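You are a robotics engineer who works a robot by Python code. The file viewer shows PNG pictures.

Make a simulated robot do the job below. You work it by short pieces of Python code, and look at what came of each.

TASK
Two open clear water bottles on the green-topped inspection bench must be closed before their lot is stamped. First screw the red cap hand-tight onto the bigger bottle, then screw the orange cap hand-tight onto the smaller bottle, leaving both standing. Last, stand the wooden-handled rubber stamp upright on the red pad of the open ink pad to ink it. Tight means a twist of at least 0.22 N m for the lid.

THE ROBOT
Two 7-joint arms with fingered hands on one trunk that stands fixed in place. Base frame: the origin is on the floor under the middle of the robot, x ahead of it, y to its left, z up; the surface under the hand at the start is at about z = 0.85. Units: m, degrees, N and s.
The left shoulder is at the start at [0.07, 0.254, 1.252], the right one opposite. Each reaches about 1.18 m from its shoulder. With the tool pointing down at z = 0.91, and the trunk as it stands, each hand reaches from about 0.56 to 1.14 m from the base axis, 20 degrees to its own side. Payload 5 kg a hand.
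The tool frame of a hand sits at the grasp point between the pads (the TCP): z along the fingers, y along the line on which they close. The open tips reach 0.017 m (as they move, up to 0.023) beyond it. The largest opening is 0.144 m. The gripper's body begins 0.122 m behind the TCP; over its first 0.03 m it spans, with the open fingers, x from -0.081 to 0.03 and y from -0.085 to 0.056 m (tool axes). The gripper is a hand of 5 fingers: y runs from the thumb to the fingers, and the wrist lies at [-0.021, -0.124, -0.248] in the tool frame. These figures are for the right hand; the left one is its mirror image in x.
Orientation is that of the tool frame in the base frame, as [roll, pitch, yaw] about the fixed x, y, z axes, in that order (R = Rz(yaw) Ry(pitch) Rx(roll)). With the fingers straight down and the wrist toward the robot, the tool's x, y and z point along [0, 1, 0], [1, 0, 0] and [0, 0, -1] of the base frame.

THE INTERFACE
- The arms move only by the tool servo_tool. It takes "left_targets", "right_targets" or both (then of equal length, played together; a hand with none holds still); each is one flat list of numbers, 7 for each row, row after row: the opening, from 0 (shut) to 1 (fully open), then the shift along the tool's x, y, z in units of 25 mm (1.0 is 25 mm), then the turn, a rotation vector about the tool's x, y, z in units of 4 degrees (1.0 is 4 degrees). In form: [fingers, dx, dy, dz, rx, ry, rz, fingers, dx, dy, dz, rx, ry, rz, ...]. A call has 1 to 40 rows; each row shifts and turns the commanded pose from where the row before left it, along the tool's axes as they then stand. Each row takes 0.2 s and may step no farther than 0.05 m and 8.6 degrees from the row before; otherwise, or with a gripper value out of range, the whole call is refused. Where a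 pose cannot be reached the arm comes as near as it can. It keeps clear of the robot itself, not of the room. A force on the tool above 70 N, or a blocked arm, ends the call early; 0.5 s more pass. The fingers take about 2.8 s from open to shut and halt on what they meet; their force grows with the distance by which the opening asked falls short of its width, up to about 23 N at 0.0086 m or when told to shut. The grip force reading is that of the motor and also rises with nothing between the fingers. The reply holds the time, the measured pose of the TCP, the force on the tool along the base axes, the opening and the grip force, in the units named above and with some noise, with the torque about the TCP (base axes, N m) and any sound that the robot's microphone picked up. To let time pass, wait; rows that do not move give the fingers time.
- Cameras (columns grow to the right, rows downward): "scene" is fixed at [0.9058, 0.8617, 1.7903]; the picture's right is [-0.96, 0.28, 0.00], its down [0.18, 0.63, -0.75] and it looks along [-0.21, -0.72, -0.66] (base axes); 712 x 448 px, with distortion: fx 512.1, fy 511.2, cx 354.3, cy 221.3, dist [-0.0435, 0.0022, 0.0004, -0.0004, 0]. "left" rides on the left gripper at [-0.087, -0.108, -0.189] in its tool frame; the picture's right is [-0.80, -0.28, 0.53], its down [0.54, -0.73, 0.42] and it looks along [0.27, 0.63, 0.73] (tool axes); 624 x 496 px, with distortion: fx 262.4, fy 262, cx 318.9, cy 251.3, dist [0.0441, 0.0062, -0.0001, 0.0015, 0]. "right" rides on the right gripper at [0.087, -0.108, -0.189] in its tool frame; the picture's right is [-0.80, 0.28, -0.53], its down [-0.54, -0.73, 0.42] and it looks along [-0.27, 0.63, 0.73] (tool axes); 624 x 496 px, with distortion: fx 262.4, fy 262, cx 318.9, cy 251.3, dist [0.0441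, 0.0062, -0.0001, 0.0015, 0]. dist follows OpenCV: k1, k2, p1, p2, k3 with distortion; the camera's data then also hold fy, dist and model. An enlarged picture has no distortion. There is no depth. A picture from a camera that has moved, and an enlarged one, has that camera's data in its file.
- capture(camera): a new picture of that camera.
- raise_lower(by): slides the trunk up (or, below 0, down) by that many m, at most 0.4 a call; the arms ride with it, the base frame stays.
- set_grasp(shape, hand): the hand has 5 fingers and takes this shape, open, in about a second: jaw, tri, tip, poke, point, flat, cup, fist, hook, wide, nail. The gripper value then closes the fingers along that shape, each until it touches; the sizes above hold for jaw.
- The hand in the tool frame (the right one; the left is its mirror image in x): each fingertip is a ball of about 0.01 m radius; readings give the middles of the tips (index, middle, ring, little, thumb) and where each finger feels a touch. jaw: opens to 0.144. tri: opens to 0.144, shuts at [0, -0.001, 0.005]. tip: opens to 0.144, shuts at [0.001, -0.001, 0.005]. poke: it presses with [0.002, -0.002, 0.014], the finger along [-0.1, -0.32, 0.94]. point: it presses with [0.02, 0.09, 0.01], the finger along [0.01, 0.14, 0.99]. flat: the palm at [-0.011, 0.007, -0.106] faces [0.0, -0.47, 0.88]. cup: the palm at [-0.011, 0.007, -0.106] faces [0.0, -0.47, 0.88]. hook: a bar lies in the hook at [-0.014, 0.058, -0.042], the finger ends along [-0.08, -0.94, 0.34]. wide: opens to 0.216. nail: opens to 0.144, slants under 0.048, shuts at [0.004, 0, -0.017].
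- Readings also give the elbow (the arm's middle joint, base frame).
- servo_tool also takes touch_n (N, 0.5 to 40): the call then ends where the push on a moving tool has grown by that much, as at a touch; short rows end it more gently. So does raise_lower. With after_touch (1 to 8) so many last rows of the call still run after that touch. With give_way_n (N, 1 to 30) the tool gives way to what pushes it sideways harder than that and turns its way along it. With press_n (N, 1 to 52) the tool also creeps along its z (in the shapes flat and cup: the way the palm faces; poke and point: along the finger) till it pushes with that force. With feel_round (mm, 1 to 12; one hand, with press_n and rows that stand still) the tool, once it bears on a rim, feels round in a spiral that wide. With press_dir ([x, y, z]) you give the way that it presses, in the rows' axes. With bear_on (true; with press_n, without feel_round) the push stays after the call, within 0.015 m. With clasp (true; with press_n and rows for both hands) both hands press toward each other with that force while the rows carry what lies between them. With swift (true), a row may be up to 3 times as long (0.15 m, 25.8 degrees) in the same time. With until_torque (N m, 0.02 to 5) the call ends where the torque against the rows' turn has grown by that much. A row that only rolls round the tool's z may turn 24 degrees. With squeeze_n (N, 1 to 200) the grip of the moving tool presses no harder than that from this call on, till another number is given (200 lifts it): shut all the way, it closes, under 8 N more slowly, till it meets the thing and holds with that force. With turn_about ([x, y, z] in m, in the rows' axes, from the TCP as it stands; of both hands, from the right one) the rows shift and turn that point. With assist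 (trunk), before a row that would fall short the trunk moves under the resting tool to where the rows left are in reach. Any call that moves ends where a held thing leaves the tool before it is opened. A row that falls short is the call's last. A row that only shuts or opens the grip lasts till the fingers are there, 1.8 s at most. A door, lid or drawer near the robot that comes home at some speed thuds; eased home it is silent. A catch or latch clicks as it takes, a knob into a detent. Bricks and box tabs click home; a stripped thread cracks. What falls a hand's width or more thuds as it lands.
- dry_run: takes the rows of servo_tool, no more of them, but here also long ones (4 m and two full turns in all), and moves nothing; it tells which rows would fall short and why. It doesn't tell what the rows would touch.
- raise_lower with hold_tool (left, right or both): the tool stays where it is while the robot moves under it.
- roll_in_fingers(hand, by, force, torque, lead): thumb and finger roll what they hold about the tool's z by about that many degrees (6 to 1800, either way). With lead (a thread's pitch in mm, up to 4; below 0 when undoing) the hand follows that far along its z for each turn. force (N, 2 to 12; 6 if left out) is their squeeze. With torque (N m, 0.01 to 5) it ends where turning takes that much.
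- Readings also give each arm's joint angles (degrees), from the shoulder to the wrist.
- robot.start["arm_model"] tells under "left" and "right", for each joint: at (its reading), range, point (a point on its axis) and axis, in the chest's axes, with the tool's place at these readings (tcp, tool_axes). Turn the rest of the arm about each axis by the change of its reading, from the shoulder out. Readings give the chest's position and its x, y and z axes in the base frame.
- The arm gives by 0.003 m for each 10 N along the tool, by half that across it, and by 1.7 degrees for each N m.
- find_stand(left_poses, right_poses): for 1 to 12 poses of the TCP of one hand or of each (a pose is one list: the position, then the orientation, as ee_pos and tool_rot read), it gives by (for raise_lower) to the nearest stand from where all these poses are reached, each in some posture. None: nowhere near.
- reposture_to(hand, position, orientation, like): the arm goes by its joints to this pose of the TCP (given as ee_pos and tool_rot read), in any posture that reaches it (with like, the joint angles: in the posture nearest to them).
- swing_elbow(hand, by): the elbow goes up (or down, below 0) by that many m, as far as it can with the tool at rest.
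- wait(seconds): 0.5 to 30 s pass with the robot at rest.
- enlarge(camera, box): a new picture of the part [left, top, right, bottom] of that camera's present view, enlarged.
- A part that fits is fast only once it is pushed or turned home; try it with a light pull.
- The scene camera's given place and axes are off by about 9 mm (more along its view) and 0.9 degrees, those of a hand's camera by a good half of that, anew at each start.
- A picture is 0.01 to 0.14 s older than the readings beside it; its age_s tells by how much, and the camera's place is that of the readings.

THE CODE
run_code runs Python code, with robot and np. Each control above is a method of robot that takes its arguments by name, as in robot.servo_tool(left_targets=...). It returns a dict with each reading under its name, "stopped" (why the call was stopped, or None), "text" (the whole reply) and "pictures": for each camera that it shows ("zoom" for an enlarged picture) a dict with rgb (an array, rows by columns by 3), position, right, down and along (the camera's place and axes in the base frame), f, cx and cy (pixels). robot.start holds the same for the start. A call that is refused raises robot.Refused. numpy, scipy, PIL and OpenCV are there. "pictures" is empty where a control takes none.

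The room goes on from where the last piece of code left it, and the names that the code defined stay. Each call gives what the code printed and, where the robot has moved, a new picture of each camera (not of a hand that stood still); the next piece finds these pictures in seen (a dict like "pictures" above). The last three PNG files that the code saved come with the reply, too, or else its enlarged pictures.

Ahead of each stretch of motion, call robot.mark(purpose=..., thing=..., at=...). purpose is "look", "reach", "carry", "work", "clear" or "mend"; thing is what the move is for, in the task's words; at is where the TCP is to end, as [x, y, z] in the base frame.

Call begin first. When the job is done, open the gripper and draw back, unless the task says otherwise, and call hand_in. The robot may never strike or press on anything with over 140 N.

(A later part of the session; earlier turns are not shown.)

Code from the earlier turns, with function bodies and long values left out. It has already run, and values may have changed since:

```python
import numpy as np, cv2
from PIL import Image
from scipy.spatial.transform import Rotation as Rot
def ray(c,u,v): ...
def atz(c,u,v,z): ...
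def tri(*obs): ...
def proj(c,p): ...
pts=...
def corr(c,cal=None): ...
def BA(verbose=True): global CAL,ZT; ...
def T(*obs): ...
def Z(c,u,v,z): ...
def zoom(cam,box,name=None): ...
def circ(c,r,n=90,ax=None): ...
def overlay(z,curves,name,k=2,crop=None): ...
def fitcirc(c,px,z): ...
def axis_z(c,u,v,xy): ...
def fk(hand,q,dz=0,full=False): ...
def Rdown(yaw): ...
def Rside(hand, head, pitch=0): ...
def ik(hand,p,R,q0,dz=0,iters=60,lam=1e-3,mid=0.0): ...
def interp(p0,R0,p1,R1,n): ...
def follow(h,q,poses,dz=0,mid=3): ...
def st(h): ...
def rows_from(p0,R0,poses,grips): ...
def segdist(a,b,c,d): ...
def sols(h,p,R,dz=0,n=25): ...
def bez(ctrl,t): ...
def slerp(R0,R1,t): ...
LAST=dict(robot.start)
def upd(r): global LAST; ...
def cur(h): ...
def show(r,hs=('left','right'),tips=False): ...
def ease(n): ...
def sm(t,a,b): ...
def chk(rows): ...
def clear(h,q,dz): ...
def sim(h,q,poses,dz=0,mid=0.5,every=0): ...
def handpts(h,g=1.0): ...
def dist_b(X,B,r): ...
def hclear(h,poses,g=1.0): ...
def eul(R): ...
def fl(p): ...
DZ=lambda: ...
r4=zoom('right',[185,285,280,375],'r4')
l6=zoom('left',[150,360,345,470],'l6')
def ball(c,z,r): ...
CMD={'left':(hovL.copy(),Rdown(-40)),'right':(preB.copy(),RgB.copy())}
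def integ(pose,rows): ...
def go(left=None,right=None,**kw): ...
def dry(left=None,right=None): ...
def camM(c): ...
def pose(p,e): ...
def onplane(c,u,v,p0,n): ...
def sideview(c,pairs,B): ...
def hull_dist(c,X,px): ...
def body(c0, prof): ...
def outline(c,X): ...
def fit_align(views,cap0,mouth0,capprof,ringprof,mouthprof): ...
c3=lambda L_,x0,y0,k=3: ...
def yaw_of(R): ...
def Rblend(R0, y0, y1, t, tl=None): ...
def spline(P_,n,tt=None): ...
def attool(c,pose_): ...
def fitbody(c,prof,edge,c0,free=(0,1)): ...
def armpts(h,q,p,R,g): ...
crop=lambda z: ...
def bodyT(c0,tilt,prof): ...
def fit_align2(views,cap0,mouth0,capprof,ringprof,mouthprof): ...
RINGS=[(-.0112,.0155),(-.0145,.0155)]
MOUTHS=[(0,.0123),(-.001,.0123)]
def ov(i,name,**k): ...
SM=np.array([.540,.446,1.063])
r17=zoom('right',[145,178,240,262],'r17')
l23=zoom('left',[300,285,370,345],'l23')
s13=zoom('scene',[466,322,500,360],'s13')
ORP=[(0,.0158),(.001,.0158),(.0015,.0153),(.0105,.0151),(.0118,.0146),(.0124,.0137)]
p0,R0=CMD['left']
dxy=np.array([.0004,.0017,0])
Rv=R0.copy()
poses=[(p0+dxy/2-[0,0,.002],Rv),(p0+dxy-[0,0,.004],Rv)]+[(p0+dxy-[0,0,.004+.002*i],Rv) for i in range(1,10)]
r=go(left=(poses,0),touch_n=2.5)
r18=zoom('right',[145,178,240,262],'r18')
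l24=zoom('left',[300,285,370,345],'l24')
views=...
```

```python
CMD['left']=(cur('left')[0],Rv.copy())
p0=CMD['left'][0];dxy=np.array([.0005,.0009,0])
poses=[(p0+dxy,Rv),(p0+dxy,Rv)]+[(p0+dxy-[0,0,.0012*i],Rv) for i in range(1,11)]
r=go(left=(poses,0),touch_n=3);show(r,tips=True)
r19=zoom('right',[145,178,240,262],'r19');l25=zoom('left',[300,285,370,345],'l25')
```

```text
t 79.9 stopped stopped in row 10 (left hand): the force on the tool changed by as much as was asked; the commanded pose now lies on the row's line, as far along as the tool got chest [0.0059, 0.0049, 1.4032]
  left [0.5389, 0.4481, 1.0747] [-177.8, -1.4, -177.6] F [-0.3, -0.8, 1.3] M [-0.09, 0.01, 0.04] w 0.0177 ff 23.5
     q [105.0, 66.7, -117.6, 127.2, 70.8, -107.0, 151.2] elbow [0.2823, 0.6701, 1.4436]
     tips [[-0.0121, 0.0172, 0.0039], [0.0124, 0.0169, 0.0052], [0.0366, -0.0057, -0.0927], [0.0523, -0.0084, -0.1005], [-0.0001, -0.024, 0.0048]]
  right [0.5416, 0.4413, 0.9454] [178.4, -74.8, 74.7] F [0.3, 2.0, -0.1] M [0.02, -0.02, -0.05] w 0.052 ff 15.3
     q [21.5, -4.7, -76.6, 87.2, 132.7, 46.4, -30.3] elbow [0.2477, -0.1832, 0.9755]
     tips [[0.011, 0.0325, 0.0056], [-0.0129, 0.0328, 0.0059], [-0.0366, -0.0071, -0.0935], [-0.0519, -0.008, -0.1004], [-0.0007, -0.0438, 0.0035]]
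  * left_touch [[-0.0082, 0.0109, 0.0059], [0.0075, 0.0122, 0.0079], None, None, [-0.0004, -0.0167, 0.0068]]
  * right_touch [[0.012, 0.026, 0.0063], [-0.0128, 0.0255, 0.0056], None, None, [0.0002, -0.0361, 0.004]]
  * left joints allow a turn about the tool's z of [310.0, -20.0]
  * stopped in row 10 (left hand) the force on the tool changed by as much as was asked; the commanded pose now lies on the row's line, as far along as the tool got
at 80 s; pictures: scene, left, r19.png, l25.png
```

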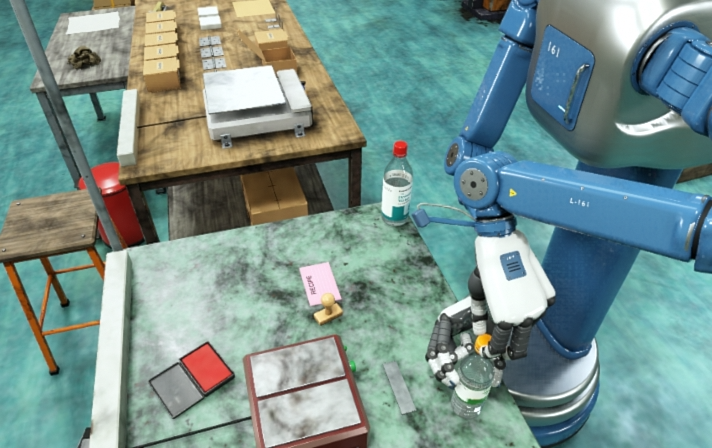

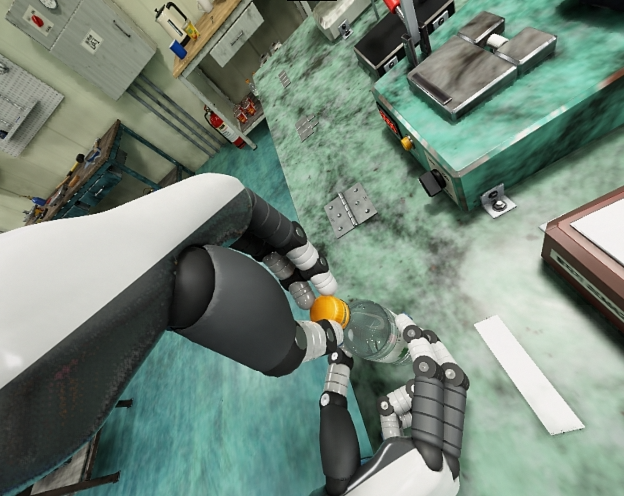

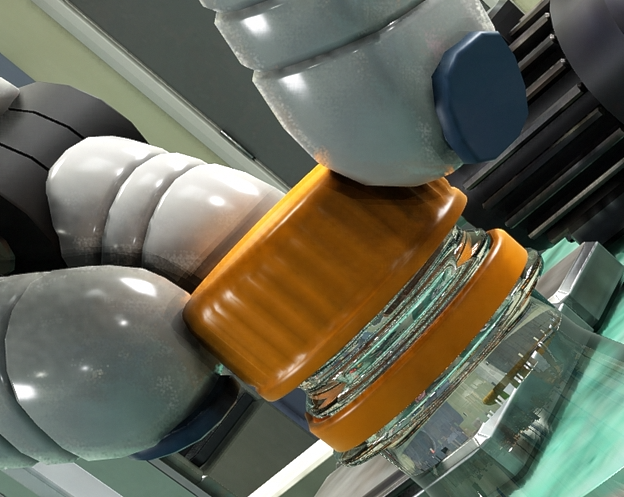

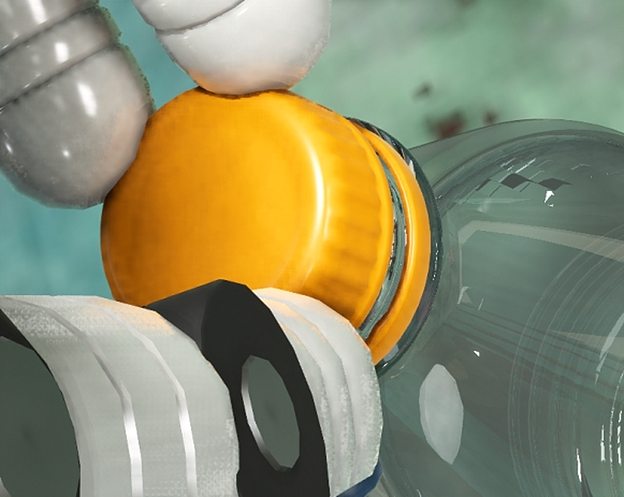

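```python
sideview(r19,{'cap':((466,197),(267,402)),'ring':((497,228),(307,418))},SM)
pL,RL=cur('left');ax=Rv.T@np.array([0,0,-1.]);print(ax,RL.T@np.array([0,0,-1.]))
rows=[0,0,0,0,*fl(ax*1.0)]+[0,0,0,0,*fl(ax*2.0)]*38
t=robot.dry_run(left_targets=rows)['text'].split('\n')[0];print(t)
if t.startswith('every'):
    robot.mark(purpose='work',thing='orange cap',at=fl(pL-[0,0,.003]))
    r=upd(robot.servo_tool(left_targets=rows,press_n=3.5,press_dir=fl(ax),until_torque=0.25,turn_about=[0.0007,-0.001,0.008]));show(r,tips=True)
    CMD['left']=cur('left')
    r20=zoom('right',[145,178,240,262],'r20');l26=zoom('left',[300,285,370,345],'l26')
```

```text
view dir [0.7498 0.6616 0.    ] lateral(right) [ 0.6616 -0.7498  0.    ]
cap: lat 0.13 z 1.0571 dia 31.78 tilt -0.04
ring: lat 0.61 z 1.0526 dia 30.24 tilt -1.17
[-0.027   0.0305  0.9992] [-0.0244  0.0384  0.999 ]
every row is in reach
t 88.3 stopped stopped in row 39 (left hand): the torque grew by the amount asked; the commanded pose is now the measured one chest [0.0054, 0.005, 1.4032]
  left [0.5353, 0.4472, 1.0764] [-177.3, -2.2, -116.1] F [1.0, -1.1, 3.4] M [-0.08, -0.12, 0.4] w 0.0171 ff 22.9
     q [92.5, 64.5, -101.8, 109.6, 100.9, -112.3, -160.0] elbow [0.3045, 0.6598, 1.4067]
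     tips [[-0.0115, 0.018, 0.0053], [0.0128, 0.0142, 0.0042], [0.0366, -0.0057, -0.0927], [0.0523, -0.0084, -0.1005], [-0.004, -0.0221, 0.0056]]
  right [0.5419, 0.4414, 0.9452] [178.3, -74.7, 73.6] F [-0.9, 1.0, 0.8] M [-0.05, -0.02, -0.39] w 0.0513 ff 15.1
     q [20.9, -5.3, -76.5, 86.8, 131.6, 47.5, -30.0] elbow [0.2433, -0.1796, 0.9732]
     tips [[0.0111, 0.0329, 0.0056], [-0.0124, 0.0321, 0.0051], [-0.0355, -0.0068, -0.093], [-0.0519, -0.008, -0.1004], [0.0015, -0.0452, 0.0056]]
  * left_touch [[-0.0082, 0.0119, 0.0086], [0.0077, 0.01, 0.0143], None, None, [-0.0054, -0.0176, 0.0109]]
  * right_touch [[0.0118, 0.0261, 0.0071], [-0.0117, 0.0247, 0.0064], None, None, [0.0017, -0.0364, 0.0047]]
  * left joints allow a turn about the tool's z of [10.0, -320.0]
  * stopped in row 39 (left hand) the torque grew by the amount asked; the commanded pose is now the measured one
at 88 s; pictures: scene, left, r20.png, l26.png
```

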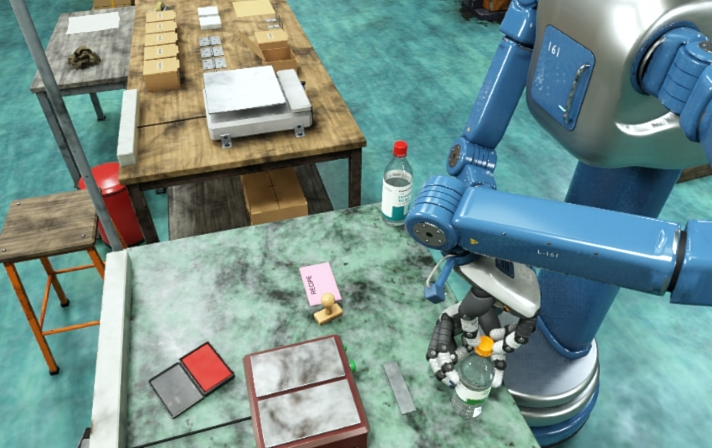

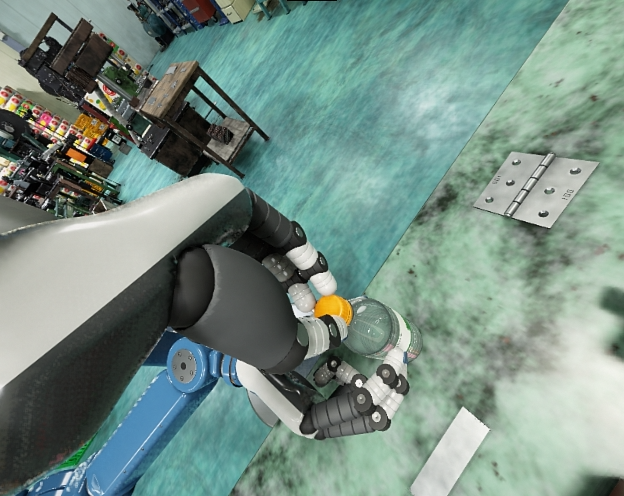

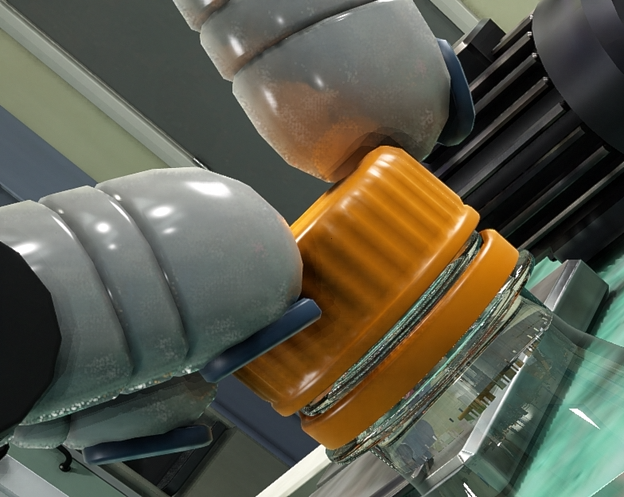

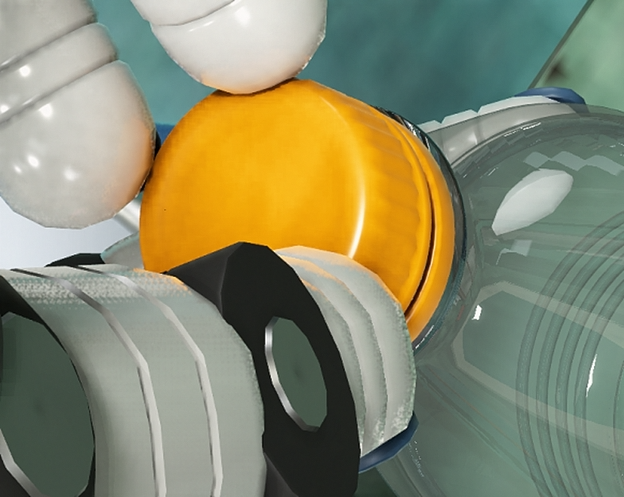

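```python
sideview(r20,{'cap':((479,218),(284,416)),'ring':((487,229),(301,420))},SM)
KN=T(*pts['knob'])[0];PAD=np.mean([T(*pts[k])[0] for k in('padA','padB','padC','padD')],0)
cs=[T(*pts[k])[0] for k in('padA','padB','padC','padD')];pd=(cs[1]-cs[0])+(cs[2]-cs[3]);padh=np.degrees(np.arctan2(pd[1],pd[0]));print(KN,PAD,padh)
p0,R0=CMD['left'];y0=yaw_of(R0)-360;print(y0)
def Rt(yaw,tau):return Rdown(yaw)@Rot.from_euler('x',-tau,degrees=True).as_matrix()
print(Rt(0,10)[:,2])
for yp,tau in((-90,0),(-90,8),(-100,8),(-80,10)):
    Rk=Rt(yp,tau);hovK=KN-Rk[:,2]*.055
    ts=ease(26)
    ps=[(bez([p0,p0+[0,0,.12],[.68,.25,1.2],hovK+[0,0,.1],hovK],t),Rblend(R0,y0,yp,sm(t,.1,.92))@Rot.from_euler('x',-tau*t,degrees=True).as_matrix()) for t in ts]
    o=sim('left',LAST['left_joint angles'],ps+[(KN,Rk)],DZ(),mid=.3);print(yp,tau,o[0].round(),o[1:],hclear('left',ps[3:],.4),chk(rows_from(p0,R0,ps,.4)))
    pe=PAD+[0,0,KN[2]-.851]
    ps2=[(bez([KN,KN+[0,0,.09],[.9,.13,1.0],pe+[0,-.02,.09],pe],t),Rt(yp+99.5*sm(t,.15,.85),tau)) for t in ts]
    o2=sim('left',o[0],ps2,DZ(),mid=.3);print('    ',o2[0].round(),o2[1:])
    dry(left=(ps[1::2]+[(KN,Rk)]+ps2[1::2],.4))
```

```text
view dir [0.768  0.6405 0.    ] lateral(right) [ 0.6405 -0.768   0.    ]
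cap: lat -1.34 z 1.0545 dia 30.80 tilt -0.29
ring: lat -1.12 z 1.0530 dia 29.69 tilt -0.08
[0.7478 0.1535 0.9126] [1.0276 0.2217 0.8627] 115.62529850799669
-205.99627623888426
[ 0.1736 -0.     -0.9848]
-90 0 [  79.   39. -103.   79.  122.  -48.  -68.] (np.float64(0.0), array([0.503, 0.196]), array([0.45, 0.52, 1.32])) (np.float64(0.303), np.float64(0.048), np.float64(0.962)) (26, np.float64(0.0292), np.float64(8.99))
     [  84.   16. -117.   43.   76.  -39.   54.] (np.float64(0.0), array([0.504, 0.199]), array([0.52, 0.36, 1.34]))
left (27, np.float64(0.0582), np.float64(18.01))
every row is in reach
-90 8 [  75.   41. -100.   77.  131.  -48.  -78.] (np.float64(0.0), array([0.528, 0.172]), array([0.43, 0.53, 1.3 ])) (np.float64(0.315), np.float64(0.048), np.float64(0.959)) (26, np.float64(0.0287), np.float64(9.0))
     [  84.   20. -117.   53.   54.  -37.   74.] (np.float64(0.0), array([0.497, 0.175]), array([0.52, 0.39, 1.34]))
left (27, np.float64(0.0573), np.float64(18.01))
every row is in reach
-100 8 [ 75.  37. -98.  71. 133. -58. -87.] (np.float64(0.0), array([0.538, 0.178]), array([0.45, 0.51, 1.3 ])) (np.float64(0.312), np.float64(0.048), np.float64(0.959)) (26, np.float64(0.0288), np.float64(8.23))
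     [  86.   21. -122.   53.   63.  -27.   62.] (np.float64(0.0), array([0.516, 0.181]), array([0.51, 0.39, 1.35]))
left (27, np.float64(0.0575), np.float64(18.01))
every row is in reach
-80 10 [  75.   44. -101.   82.  130.  -38.  -70.] (np.float64(0.0), array([0.52, 0.16]), array([0.42, 0.55, 1.31])) (np.float64(0.321), np.float64(0.048), np.float64(0.957)) (26, np.float64(0.0286), np.float64(9.78))
     [  80.   19. -109.   53.   44.  -48.   83.] (np.float64(0.0002), array([0.471, 0.164]), array([0.51, 0.38, 1.31]))
left (27, np.float64(0.057), np.float64(19.52))
left hand would fall short: row 21, 22, 23, 24, 25, 26, 27 (row 21: joint 3, 5 at its end (1 is at the shoulder); short by 0.027 m and 13.0 degrees; another posture of the arm reaches the last pose; with assist the robot looks for a place from which the rows are in reach)
at 88 s; pictures: scene
```

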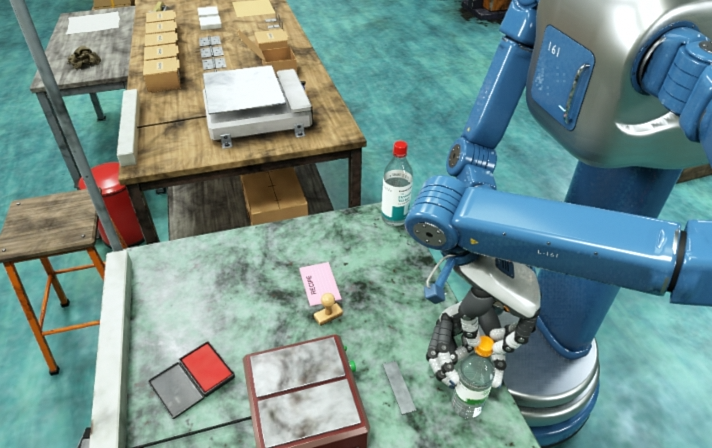

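```python
robot.mark(purpose='clear',thing='orange cap',at=fl(p0+[0,0,.04]))
r=go(left=([CMD['left']],.40));show(r)
CMD['left']=cur('left');p0,R0=CMD['left'];y0=yaw_of(R0)-360
CMD['right']=cur('right');pr,Rr0=CMD['right']
YP=-95;Rk=Rdown(YP);hovK=KN+[0,0,.06]
n=26;ts=ease(n)
posesL=[(bez([p0,p0+[0,0,.12],[.68,.25,1.18],hovK+[0,0,.1],hovK],t),Rblend(R0,y0,YP,sm(t,.08,.95))) for t in ts]
restR=np.array([.455,.275,.995])
tsr=np.r_[np.zeros(7),ease(n-7)]
posesR=[(bez([pr,pr-Rr0[:,2]*.12,restR],t),Rr0) for t in tsr]
ql,qr=LAST['left_joint angles'],LAST['right_joint angles'];out=[]
for (a,b),(c_,d) in zip(posesL,posesR):
    ql,_=ik('left',a,b,ql,DZ(),25,mid=.3);qr,_=ik('right',c_,d,qr,DZ(),25,mid=.3)
    A=armpts('left',ql,a,b,.4);B=armpts('right',qr,c_,d,.8);out.append(round(float(np.linalg.norm(A[:,None]-B[None],axis=2).min()),2))
print(out,sim('right',LAST['right_joint angles'],posesR,DZ(),mid=.3),[float(hclear('right',[p],.75)[1]) for p in posesR[7::3]])
dry(left=(posesL,.4),right=(posesR,.75))
r21=zoom('right',[145,178,240,262],'r21')
```

```text
t 90.2 stopped None chest [0.0058, 0.0045, 1.4032]
  left [0.5374, 0.4475, 1.0753] [-177.5, -2.3, -116.7] F [-0.3, 0.0, 0.4] M [0.0, -0.01, 0.0] w 0.0581 ff 0.1
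     q [92.4, 64.4, -101.9, 109.7, 100.7, -112.5, -160.5] elbow [0.3045, 0.6598, 1.4067]
  right [0.5415, 0.441, 0.9454] [179.1, -74.7, 73.5] F [-0.7, -1.8, 2.2] M [0.0, 0.03, 0.03] w 0.052 ff 15.4
     q [21.2, -4.9, -76.6, 87.1, 132.3, 47.0, -30.3] elbow [0.2442, -0.1786, 0.9752]
  * left_mean force [0.04, -0.6, 1.48]
  * right_mean force [-0.98, -0.85, 1.51]
  * right_touch [[0.0121, 0.0263, 0.0062], [-0.0122, 0.0263, 0.0066], None, None, [0.0006, -0.0363, 0.0042]]
  * left joints allow a turn about the tool's z of [10.0, -320.0]
[0.13, 0.13, 0.14, 0.15, 0.15, 0.16, 0.16, 0.16, 0.15, 0.15, 0.15, 0.14, 0.14, 0.15, 0.16, 0.17, 0.17, 0.18, 0.19, 0.2, 0.21, 0.22, 0.22, 0.22, 0.22, 0.21] (array([ 13.9573,  14.9533, -76.8086, 117.3219, 135.4342,  53.8001,
       -38.794 ]), np.float64(0.0), array([0.215, 0.277]), array([ 0.19, -0.34,  0.96])) [0.03, 0.04, 0.061, 0.092, 0.122, 0.146, 0.159]
left (26, np.float64(0.029), np.float64(8.16))
right (26, np.float64(0.0139), np.float64(0.0))
every row is in reach
at 90 s; pictures: scene, left, r21.png
```

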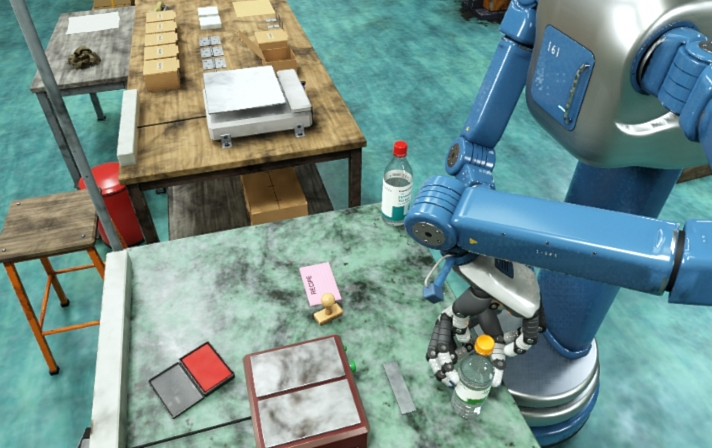

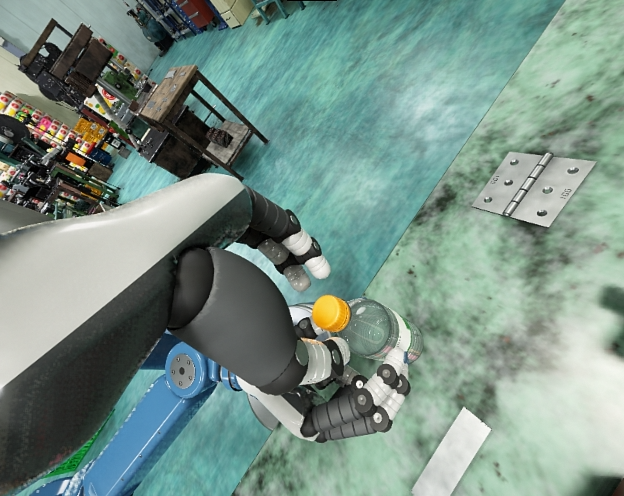

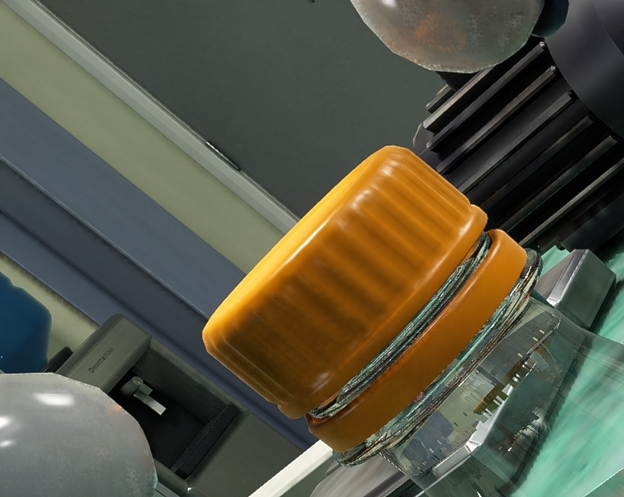

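```python
robot.mark(purpose='reach',thing='rubber stamp',at=fl(KN))
r=go(left=(posesL,.4),right=(posesR,.75));show(r,tips=True)
l27=zoom('left',[270,245,420,395],'l27')
c=proj(corr({**r['pictures']['right'],'cam':'right'}) if r['pictures'].get('right') else corr({**robot.capture(camera='right')['pictures']['right'],'cam':'right'}),[KN,PAD]);print(c)
r22=zoom('right',[c[0,0]-50,c[0,1]-40,c[0,0]+50,c[0,1]+50],'r22');s15=zoom('scene',[300,280,355,330],'s15')
```

```text
t 95.9 stopped None chest [0.0068, 0.0022, 1.403]
  left [0.7468, 0.1553, 0.9735] [-179.7, -0.1, -4.8] F [-1.0, -0.3, 0.4] M [-0.02, 0.0, -0.01] w 0.0581 ff 0.1
     q [88.3, 39.0, -109.9, 82.0, 128.7, -50.6, -71.4] elbow [0.4545, 0.5242, 1.38]
     tips [[-0.0115, 0.0388, 0.0062], [0.0126, 0.0398, 0.0053], [0.0346, -0.0095, -0.0791], [0.0514, -0.0119, -0.0881], [0.0001, -0.0396, 0.0048]]
  right [0.4551, 0.2764, 0.9936] [178.5, -74.7, 74.1] F [0.5, 1.4, -0.9] M [0.01, 0.0, -0.02] w 0.1074 ff 0.1
     q [16.8, 15.6, -80.0, 117.6, 134.7, 56.2, -35.9] elbow [0.206, -0.3456, 0.9619]
     tips [[0.0127, 0.0639, 0.0061], [-0.0117, 0.064, 0.0051], [-0.0354, -0.0108, -0.0784], [-0.052, -0.0123, -0.0884], [0.0001, -0.0657, 0.0043]]
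  * left joints allow a turn about the tool's z of [120.0, -40.0]
  * right joints allow a turn about the tool's z of [40.0, -360.0]
[[411.5177 174.256 ]
 [373.0578 164.9501]]
at 96 s; pictures: scene, right, left, l27.png, r22.png, s15.png
```

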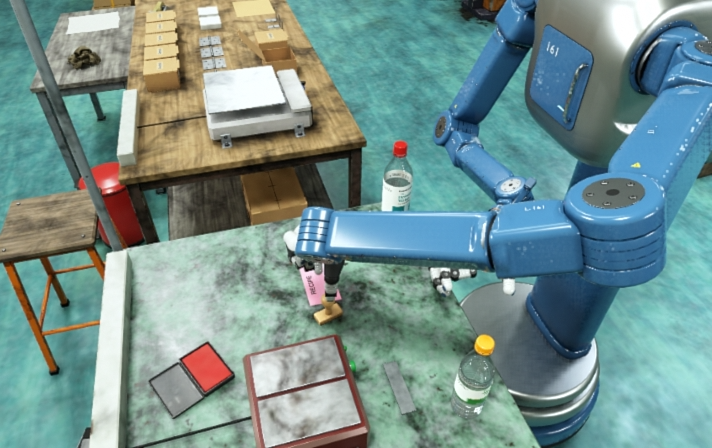

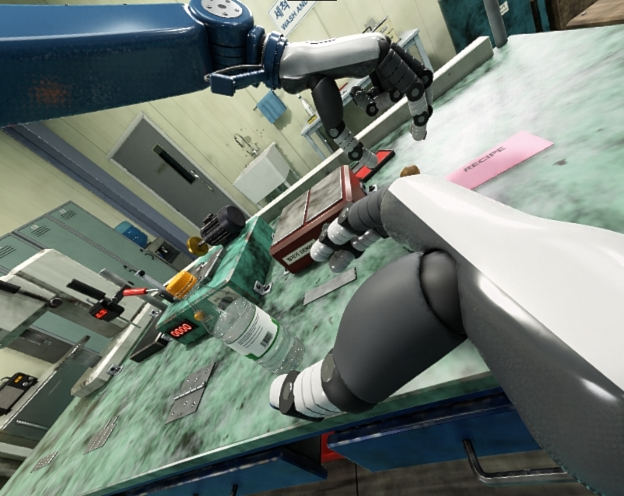

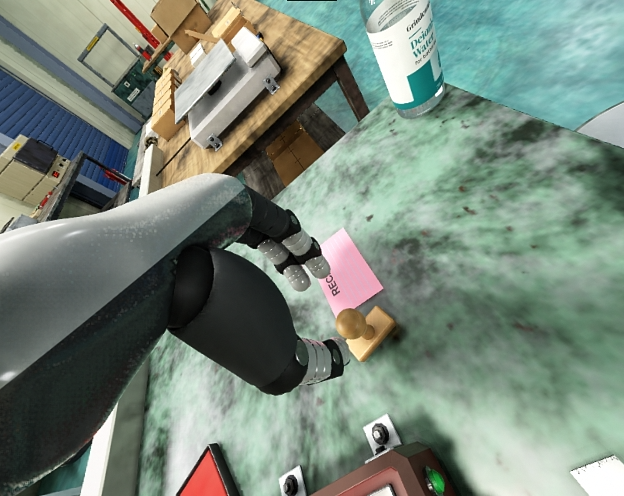

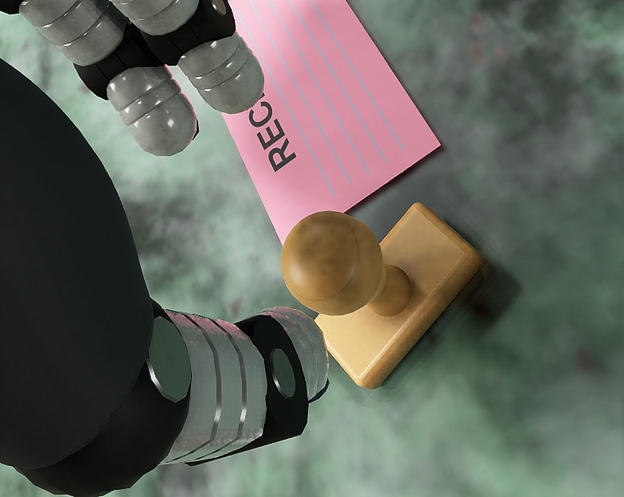

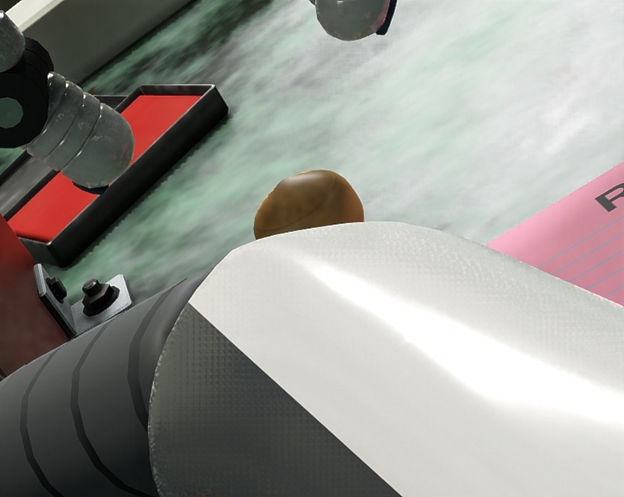

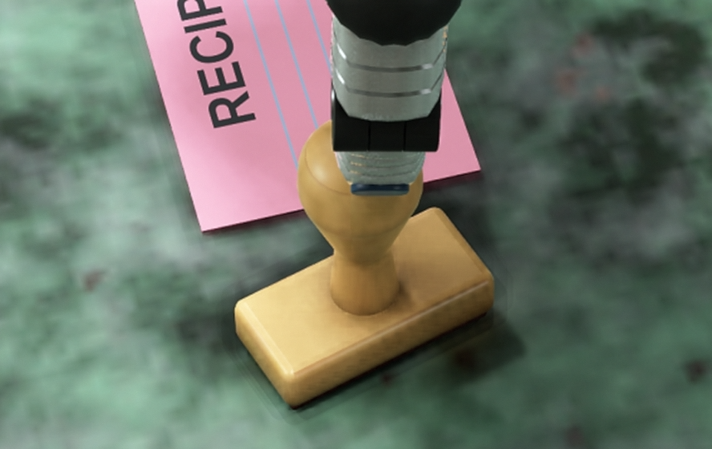

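```python
pL,RL=cur('left')
k1=Z(attool(l27,(pL,RL)),331,262,KN[2]);print(k1,KN,'r',51*np.linalg.norm(k1-l27['position'])/l27['f'])
cor=[Z(attool(l27,(pL,RL)),u,v,.866) for u,v in((417,203),(472,256),(362,376),(314,318))];print(np.array(cor))
e=(cor[3]-cor[0])+(cor[2]-cor[1]);sh=np.degrees(np.arctan2(e[1],e[0]));print('stamp heading',sh,np.mean(cor,0))
kk=(k1+KN)/2
pc,Rc=CMD['left']
gK=np.r_[kk[:2],.9155]-Rk[:,1]*.0005
gKc=pc+(gK-pL)*.5+(gK-pc)*.5
ts=ease(7)
poses=[(pc+(gKc-pc)*[min(1,2*t),min(1,2*t),t],Rc) for t in ts]
r=go(left=(poses,.4));show(r,('left',))
r=go(left=([CMD['left']]*2,0),squeeze_n=12);show(r,('left',),tips=True)
l28=zoom('left',[270,245,420,395],'l28');s16=zoom('scene',[300,280,355,330],'s16')
```

```text
[0.7459 0.1537 0.9126] [0.7478 0.1535 0.9126] r 0.016456036240110366
[[0.7212 0.1321 0.866 ]
 [0.7144 0.1591 0.866 ]
 [0.769  0.1729 0.866 ]
 [0.7761 0.1464 0.866 ]]
stamp heading 14.46375743610023 [0.7452 0.1526 0.866 ]
t 97.6 stopped None chest [0.0073, 0.0026, 1.4036]
  left [0.7481, 0.1537, 0.916] [-179.6, -0.1, -4.9] F [0.2, -0.1, -0.1] M [0.01, 0.02, 0.0] w 0.0581 ff 0.0
     q [83.3, 37.4, -109.4, 78.5, 128.2, -48.7, -74.7] elbow [0.4574, 0.5112, 1.3453]
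  * left joints allow a turn about the tool's z of [120.0, -30.0]
t 100.7 stopped None chest [0.0071, 0.0026, 1.4037]
  left [0.748, 0.1539, 0.9163] [-179.7, -0.2, -4.7] F [0.5, -0.2, -0.5] M [-0.02, -0.03, 0.01] w 0.0 ff 12.2
     q [83.3, 37.5, -109.4, 78.5, 128.2, -48.6, -74.7] elbow [0.4565, 0.5105, 1.3453]
     tips [[-0.012, 0.0052, 0.0051], [0.0127, 0.0058, 0.0046], [0.0351, -0.0104, -0.0818], [0.0513, -0.0104, -0.0915], [0.0001, -0.0077, 0.0026]]
  * left_mean force [0.01, 0.04, 0.15]
  * right_mean force [0.13, 0.11, 0.01]
  * left joints allow a turn about the tool's z of [120.0, -30.0]
at 101 s; pictures: scene, left, l28.png, s16.png
```

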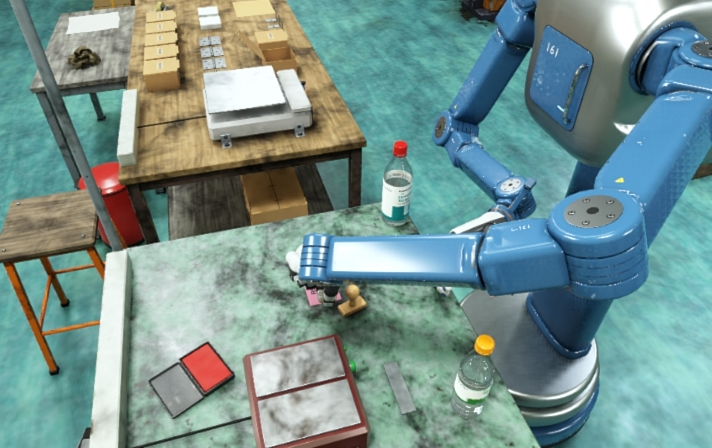

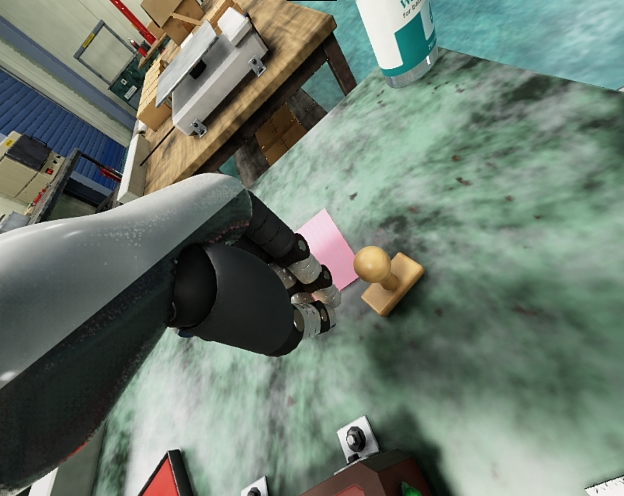

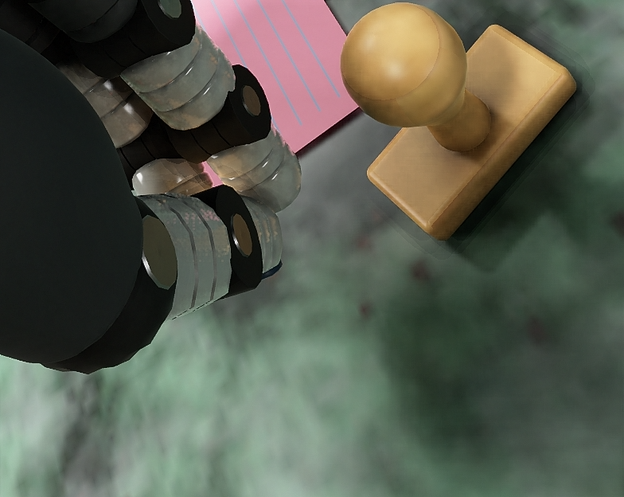

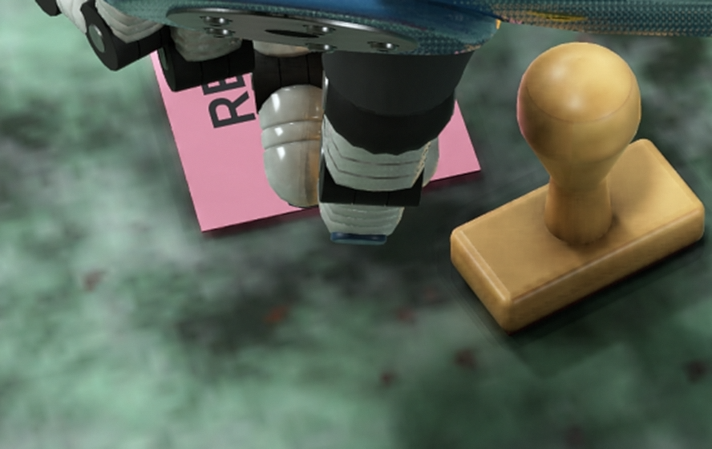

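```python
l29=zoom('left',[335,230,440,330],'l29');s17=zoom('scene',[328,275,378,322],'s17')
rc=robot.capture(camera='right')['pictures']['right'];rc['cam']='right';Image.fromarray(rc['rgb']).save('rc.png')
```

```text
at 101 s; pictures: l29.png, s17.png, rc.png
```

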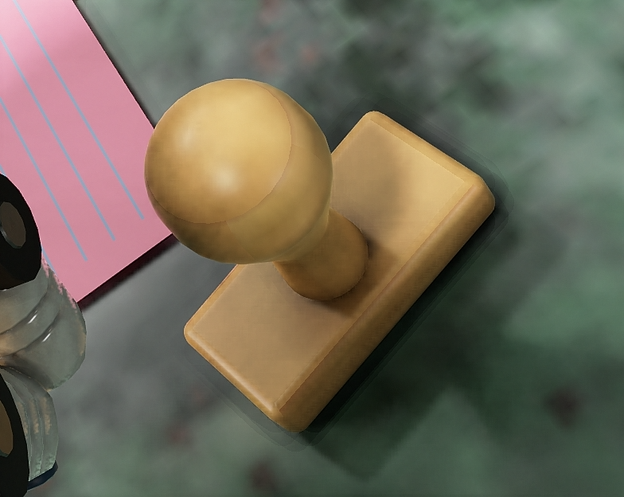

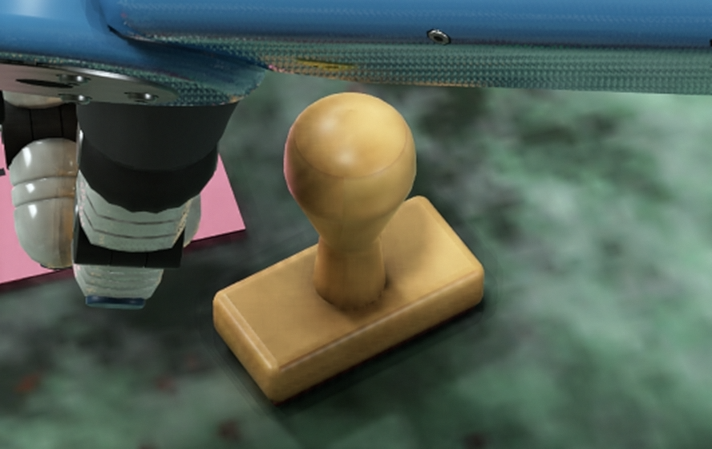

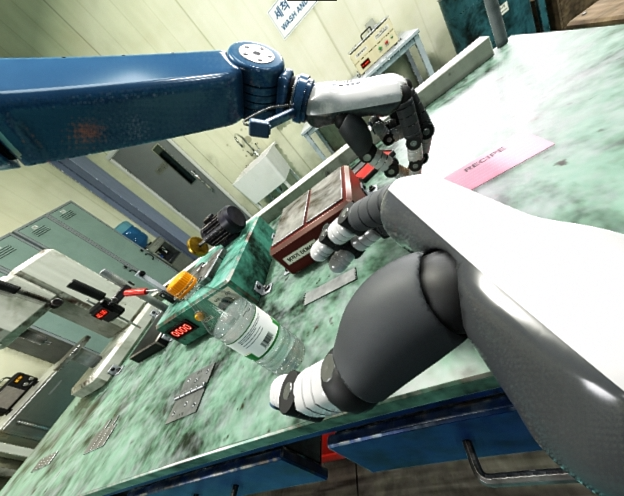

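```python
pL,RL=cur('left')
k2,e=T((l29,239,170),(s17,350,160));print('knob',k2,e)
k2b=Z(attool(l29,(pL,RL)),239,170,KN[2]);print(k2b,'in tool',RL.T@(k2b-pL))
cor=np.array([Z(attool(l29,(pL,RL)),u,v,.866) for u,v in((374,109),(478,180),(275,415),(184,332))]);e=(cor[3]-cor[0])+(cor[2]-cor[1]);sh=np.degrees(np.arctan2(e[1],e[0]));print(cor,cor.mean(0),sh)
# envelope of silhouettes: for each height the largest radius not crossing any outline ray
def envelope(views,zs):
    out=[]
    for z_ in zs:
        out.append(min(np.linalg.norm(Z(c,u,v,z_)[:2]-ax_[:2]) for c,ax_,px in views for u,v in px))
    return np.array(out)
def dens(px,k=6):
    px=np.array(px,float);return [a+(b-a)*t for a,b in zip(px[:-1],px[1:]) for t in np.linspace(0,1,k)]
v_l6=(l6,KN,dens([(205,185),(172,186),(150,170),(125,159),(100,157),(75,170),(58,193),(52,220),(58,247),(75,260),(100,261),(130,250),(163,233),(200,237)]))
v_r4=(r4,KN,dens([(193,150),(168,131),(160,112),(148,88),(130,77),(112,77),(92,90),(81,110),(82,128),(95,141),(120,149),(146,153),(165,175)]))
zs=np.arange(.868,.932,.003)
for z_,a,b in zip(zs,envelope([v_l6],zs),envelope([v_r4],zs)):print(round(z_,3),round(a*1000,1),round(b*1000,1))
```

```text
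knob [0.6878 0.1431 0.9067] [0.000840602303404757, 0.0008406023034048325]
[0.6875 0.1453 0.9126] in tool [-0.0596  0.0136  0.0034]
[[0.6624 0.123  0.866 ]
 [0.6555 0.1491 0.866 ]
 [0.713  0.1655 0.866 ]
 [0.7206 0.1398 0.866 ]] [0.6879 0.1444 0.866 ] 16.013522465667982
0.868 8.4 7.3
0.871 8.3 7.2
0.874 7.9 7.3
0.877 7.6 7.4
0.88 7.3 7.3
0.883 7.0 7.0
0.886 6.8 6.7
0.889 7.8 7.8
0.892 8.9 9.1
0.895 10.1 10.3
0.898 11.2 11.5
0.901 12.4 12.6
0.904 13.2 13.6
0.907 14.0 14.7
0.91 14.7 15.6
0.913 14.5 15.1
0.916 14.3 14.8
0.919 12.9 14.1
0.922 10.3 11.8
0.925 6.6 7.1
0.928 1.7 2.4
0.931 3.3 2.9
at 101 s; pictures: none, as the robot has not moved
```

```python
K2=np.array([.6877,.1448,.9128])
gK=np.r_[K2[:2],.9172]-Rk[:,1]*.0000
pc,Rc=CMD['left'];gKc=pc+(gK-pL)
d=Rc.T@(gKc-pc);ts=ease(8)
poses=[(pc,Rc)]+[(pc+Rc@(d*[t,min(1,2.2*t),t]),Rc) for t in ts]
print(sim('left',LAST['left_joint angles'],poses,DZ(),mid=.3))
robot.mark(purpose='mend',thing='rubber stamp',at=fl(gK))
r=go(left=(poses,.38));show(r,('left',),tips=True)
l30=zoom('left',[270,245,400,375],'l30');s18=zoom('scene',[328,275,378,322],'s18')
```

```text
(array([  81.7046,   41.9397, -107.9524,   88.901 ,  121.1151,  -45.3087,
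        -67.6033]), np.float64(0.0), array([0.467, 0.195]), array([0.44, 0.54, 1.34]))
t 103.7 stopped None chest [0.0065, 0.0024, 1.4057]
  left [0.6881, 0.1461, 0.9169] [-179.7, -0.3, -4.7] F [-0.4, 0.2, -0.1] M [-0.02, 0.0, 0.0] w 0.0528 ff 0.1
     q [85.1, 41.6, -112.6, 90.2, 123.5, -42.6, -68.0] elbow [0.4395, 0.5382, 1.3611]
     tips [[-0.0132, 0.0371, 0.0064], [0.0131, 0.0365, 0.0047], [0.0348, -0.01, -0.078], [0.051, -0.0109, -0.0877], [0.0003, -0.0386, 0.0037]]
  * left joints allow a turn about the tool's z of [130.0, -30.0]
at 104 s; pictures: scene, left, l30.png, s18.png
```

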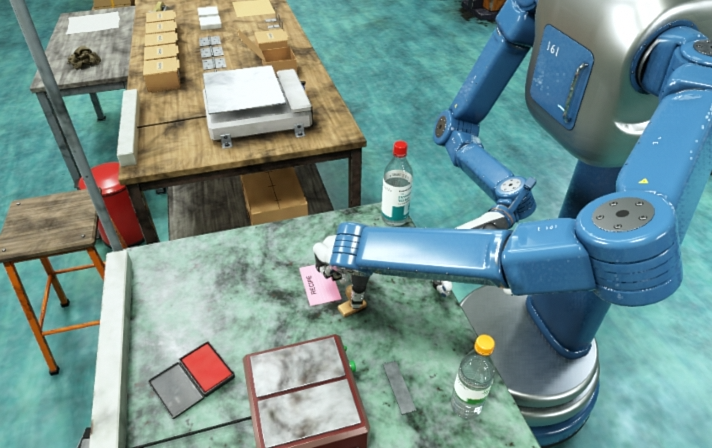

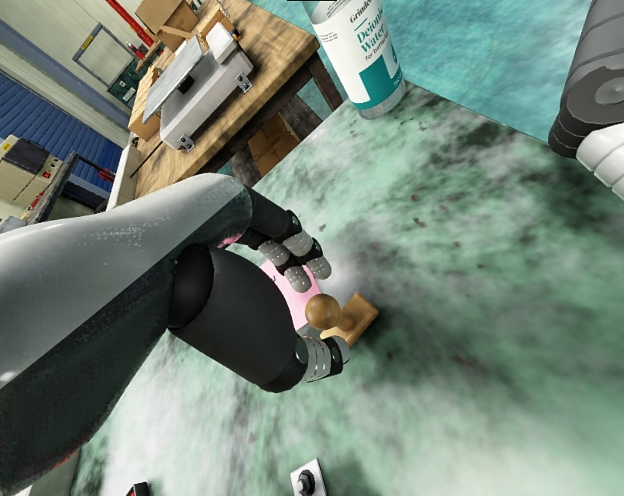

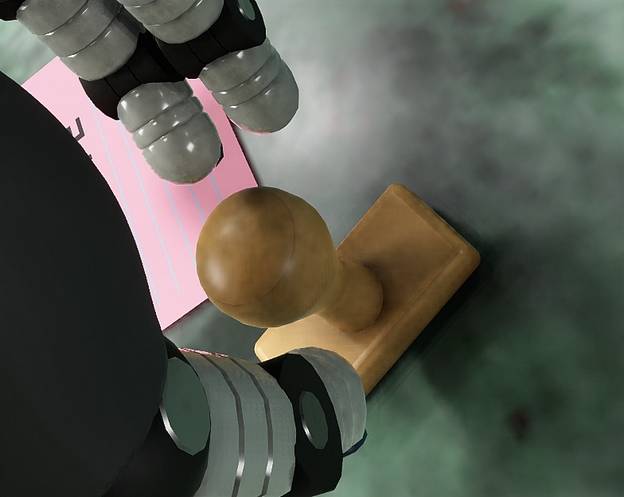

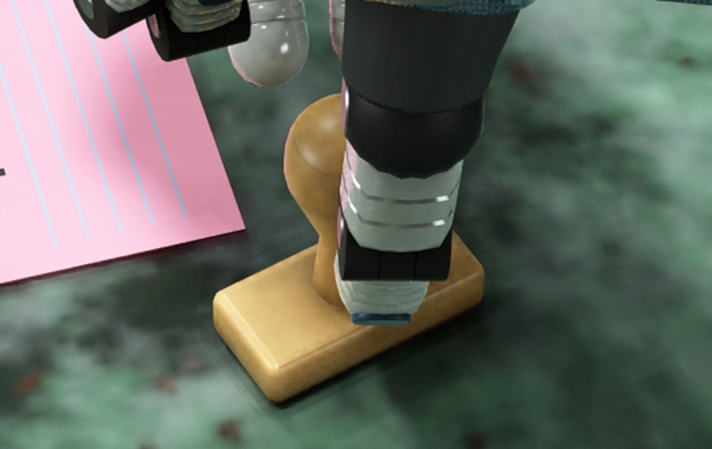

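```python
pL,RL=cur('left');k=Z(attool(l30,(pL,RL)),265,256,K2[2]);print(RL.T@(k-pL))
r=go(left=([CMD['left']]*2,0.10),squeeze_n=6);show(r,('left',),tips=True)
l31=zoom('left',[270,245,400,375],'l31');s19=zoom('scene',[328,275,378,322],'s19')
```

```text
[-0.0006 -0.0007  0.0041]
t 105.4 stopped None chest [0.0068, 0.0023, 1.4057]
  left [0.6881, 0.1461, 0.9164] [-179.7, -0.2, -4.7] F [0.4, 0.2, 0.8] M [-0.02, 0.01, 0.0] w 0.0244 ff 6.2
     q [85.0, 41.6, -112.5, 90.1, 123.5, -42.7, -68.1] elbow [0.4383, 0.5403, 1.3598]
     tips [[-0.012, 0.0215, 0.0067], [0.0125, 0.0222, 0.0057], [0.0351, -0.0096, -0.0874], [0.0505, -0.0107, -0.096], [-0.0003, -0.0242, 0.0041]]
  * left_mean force [-0.13, 0.06, 0.11]
  * left_touch [[-0.0082, 0.0143, 0.0061], [0.0075, 0.0152, 0.0071], None, None, [-0.0011, -0.0154, 0.006]]
  * right_mean force [0.13, 0.1, -0.01]
  * left joints allow a turn about the tool's z of [130.0, -30.0]
at 105 s; pictures: scene, left, l31.png, s19.png
```

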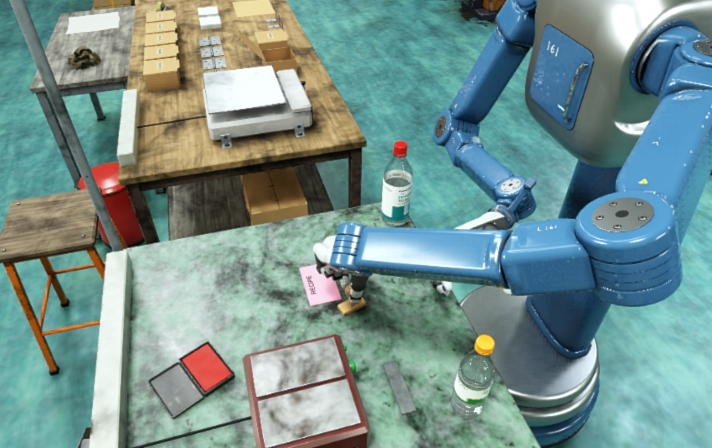

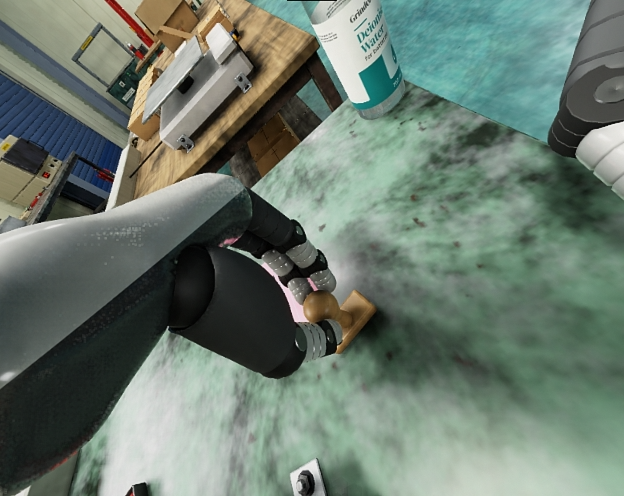

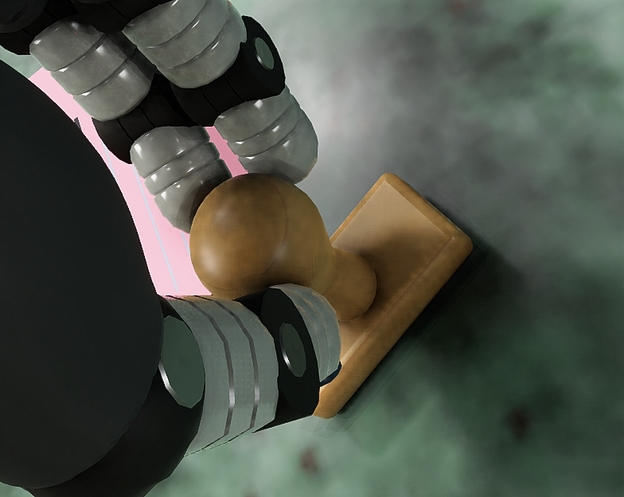

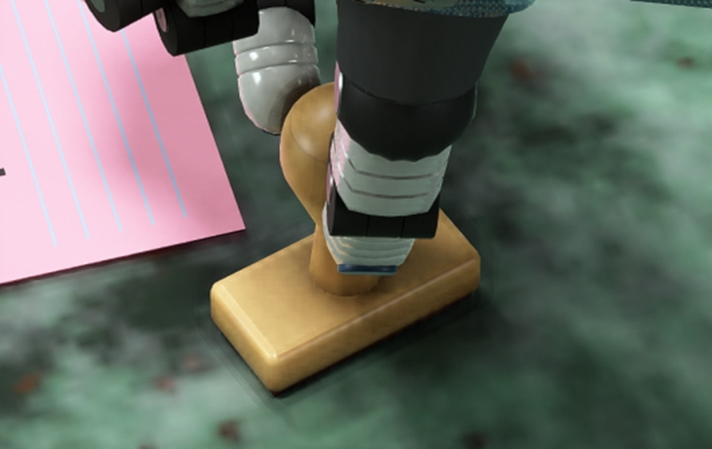

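```python
pe=PAD+[0,0,.9165-.851]
robot.mark(purpose='carry',thing='rubber stamp',at=fl(pe))
p0,R0=CMD['left']
r=go(left=([(p0+[0,0,h_],R0) for h_ in(.004,.011,.021,.033,.043)],.10));show(r,('left',),tips=True)
l32=zoom('left',[270,245,400,375],'l32');s20=zoom('scene',[325,262,378,318],'s20')
```

```text
t 107.0 stopped None chest [0.006, 0.0022, 1.4036]
  left [0.6875, 0.1451, 0.9589] [-179.7, -0.3, -4.7] F [0.3, 0.6, 0.0] M [-0.03, 0.01, -0.02] w 0.0244 ff 6.3
     q [88.7, 43.0, -112.1, 92.9, 123.5, -44.8, -65.3] elbow [0.4359, 0.5492, 1.3804]
     tips [[-0.012, 0.0215, 0.0067], [0.0125, 0.0222, 0.0057], [0.0352, -0.0068, -0.0923], [0.0522, -0.0082, -0.1005], [-0.0003, -0.0242, 0.0041]]
  * left_touch [[-0.0073, 0.0138, 0.0073], [0.0082, 0.0149, 0.008], None, None, [-0.0018, -0.0147, 0.0059]]
  * left joints allow a turn about the tool's z of [140.0, -30.0]
at 107 s; pictures: scene, left, l32.png, s20.png
```

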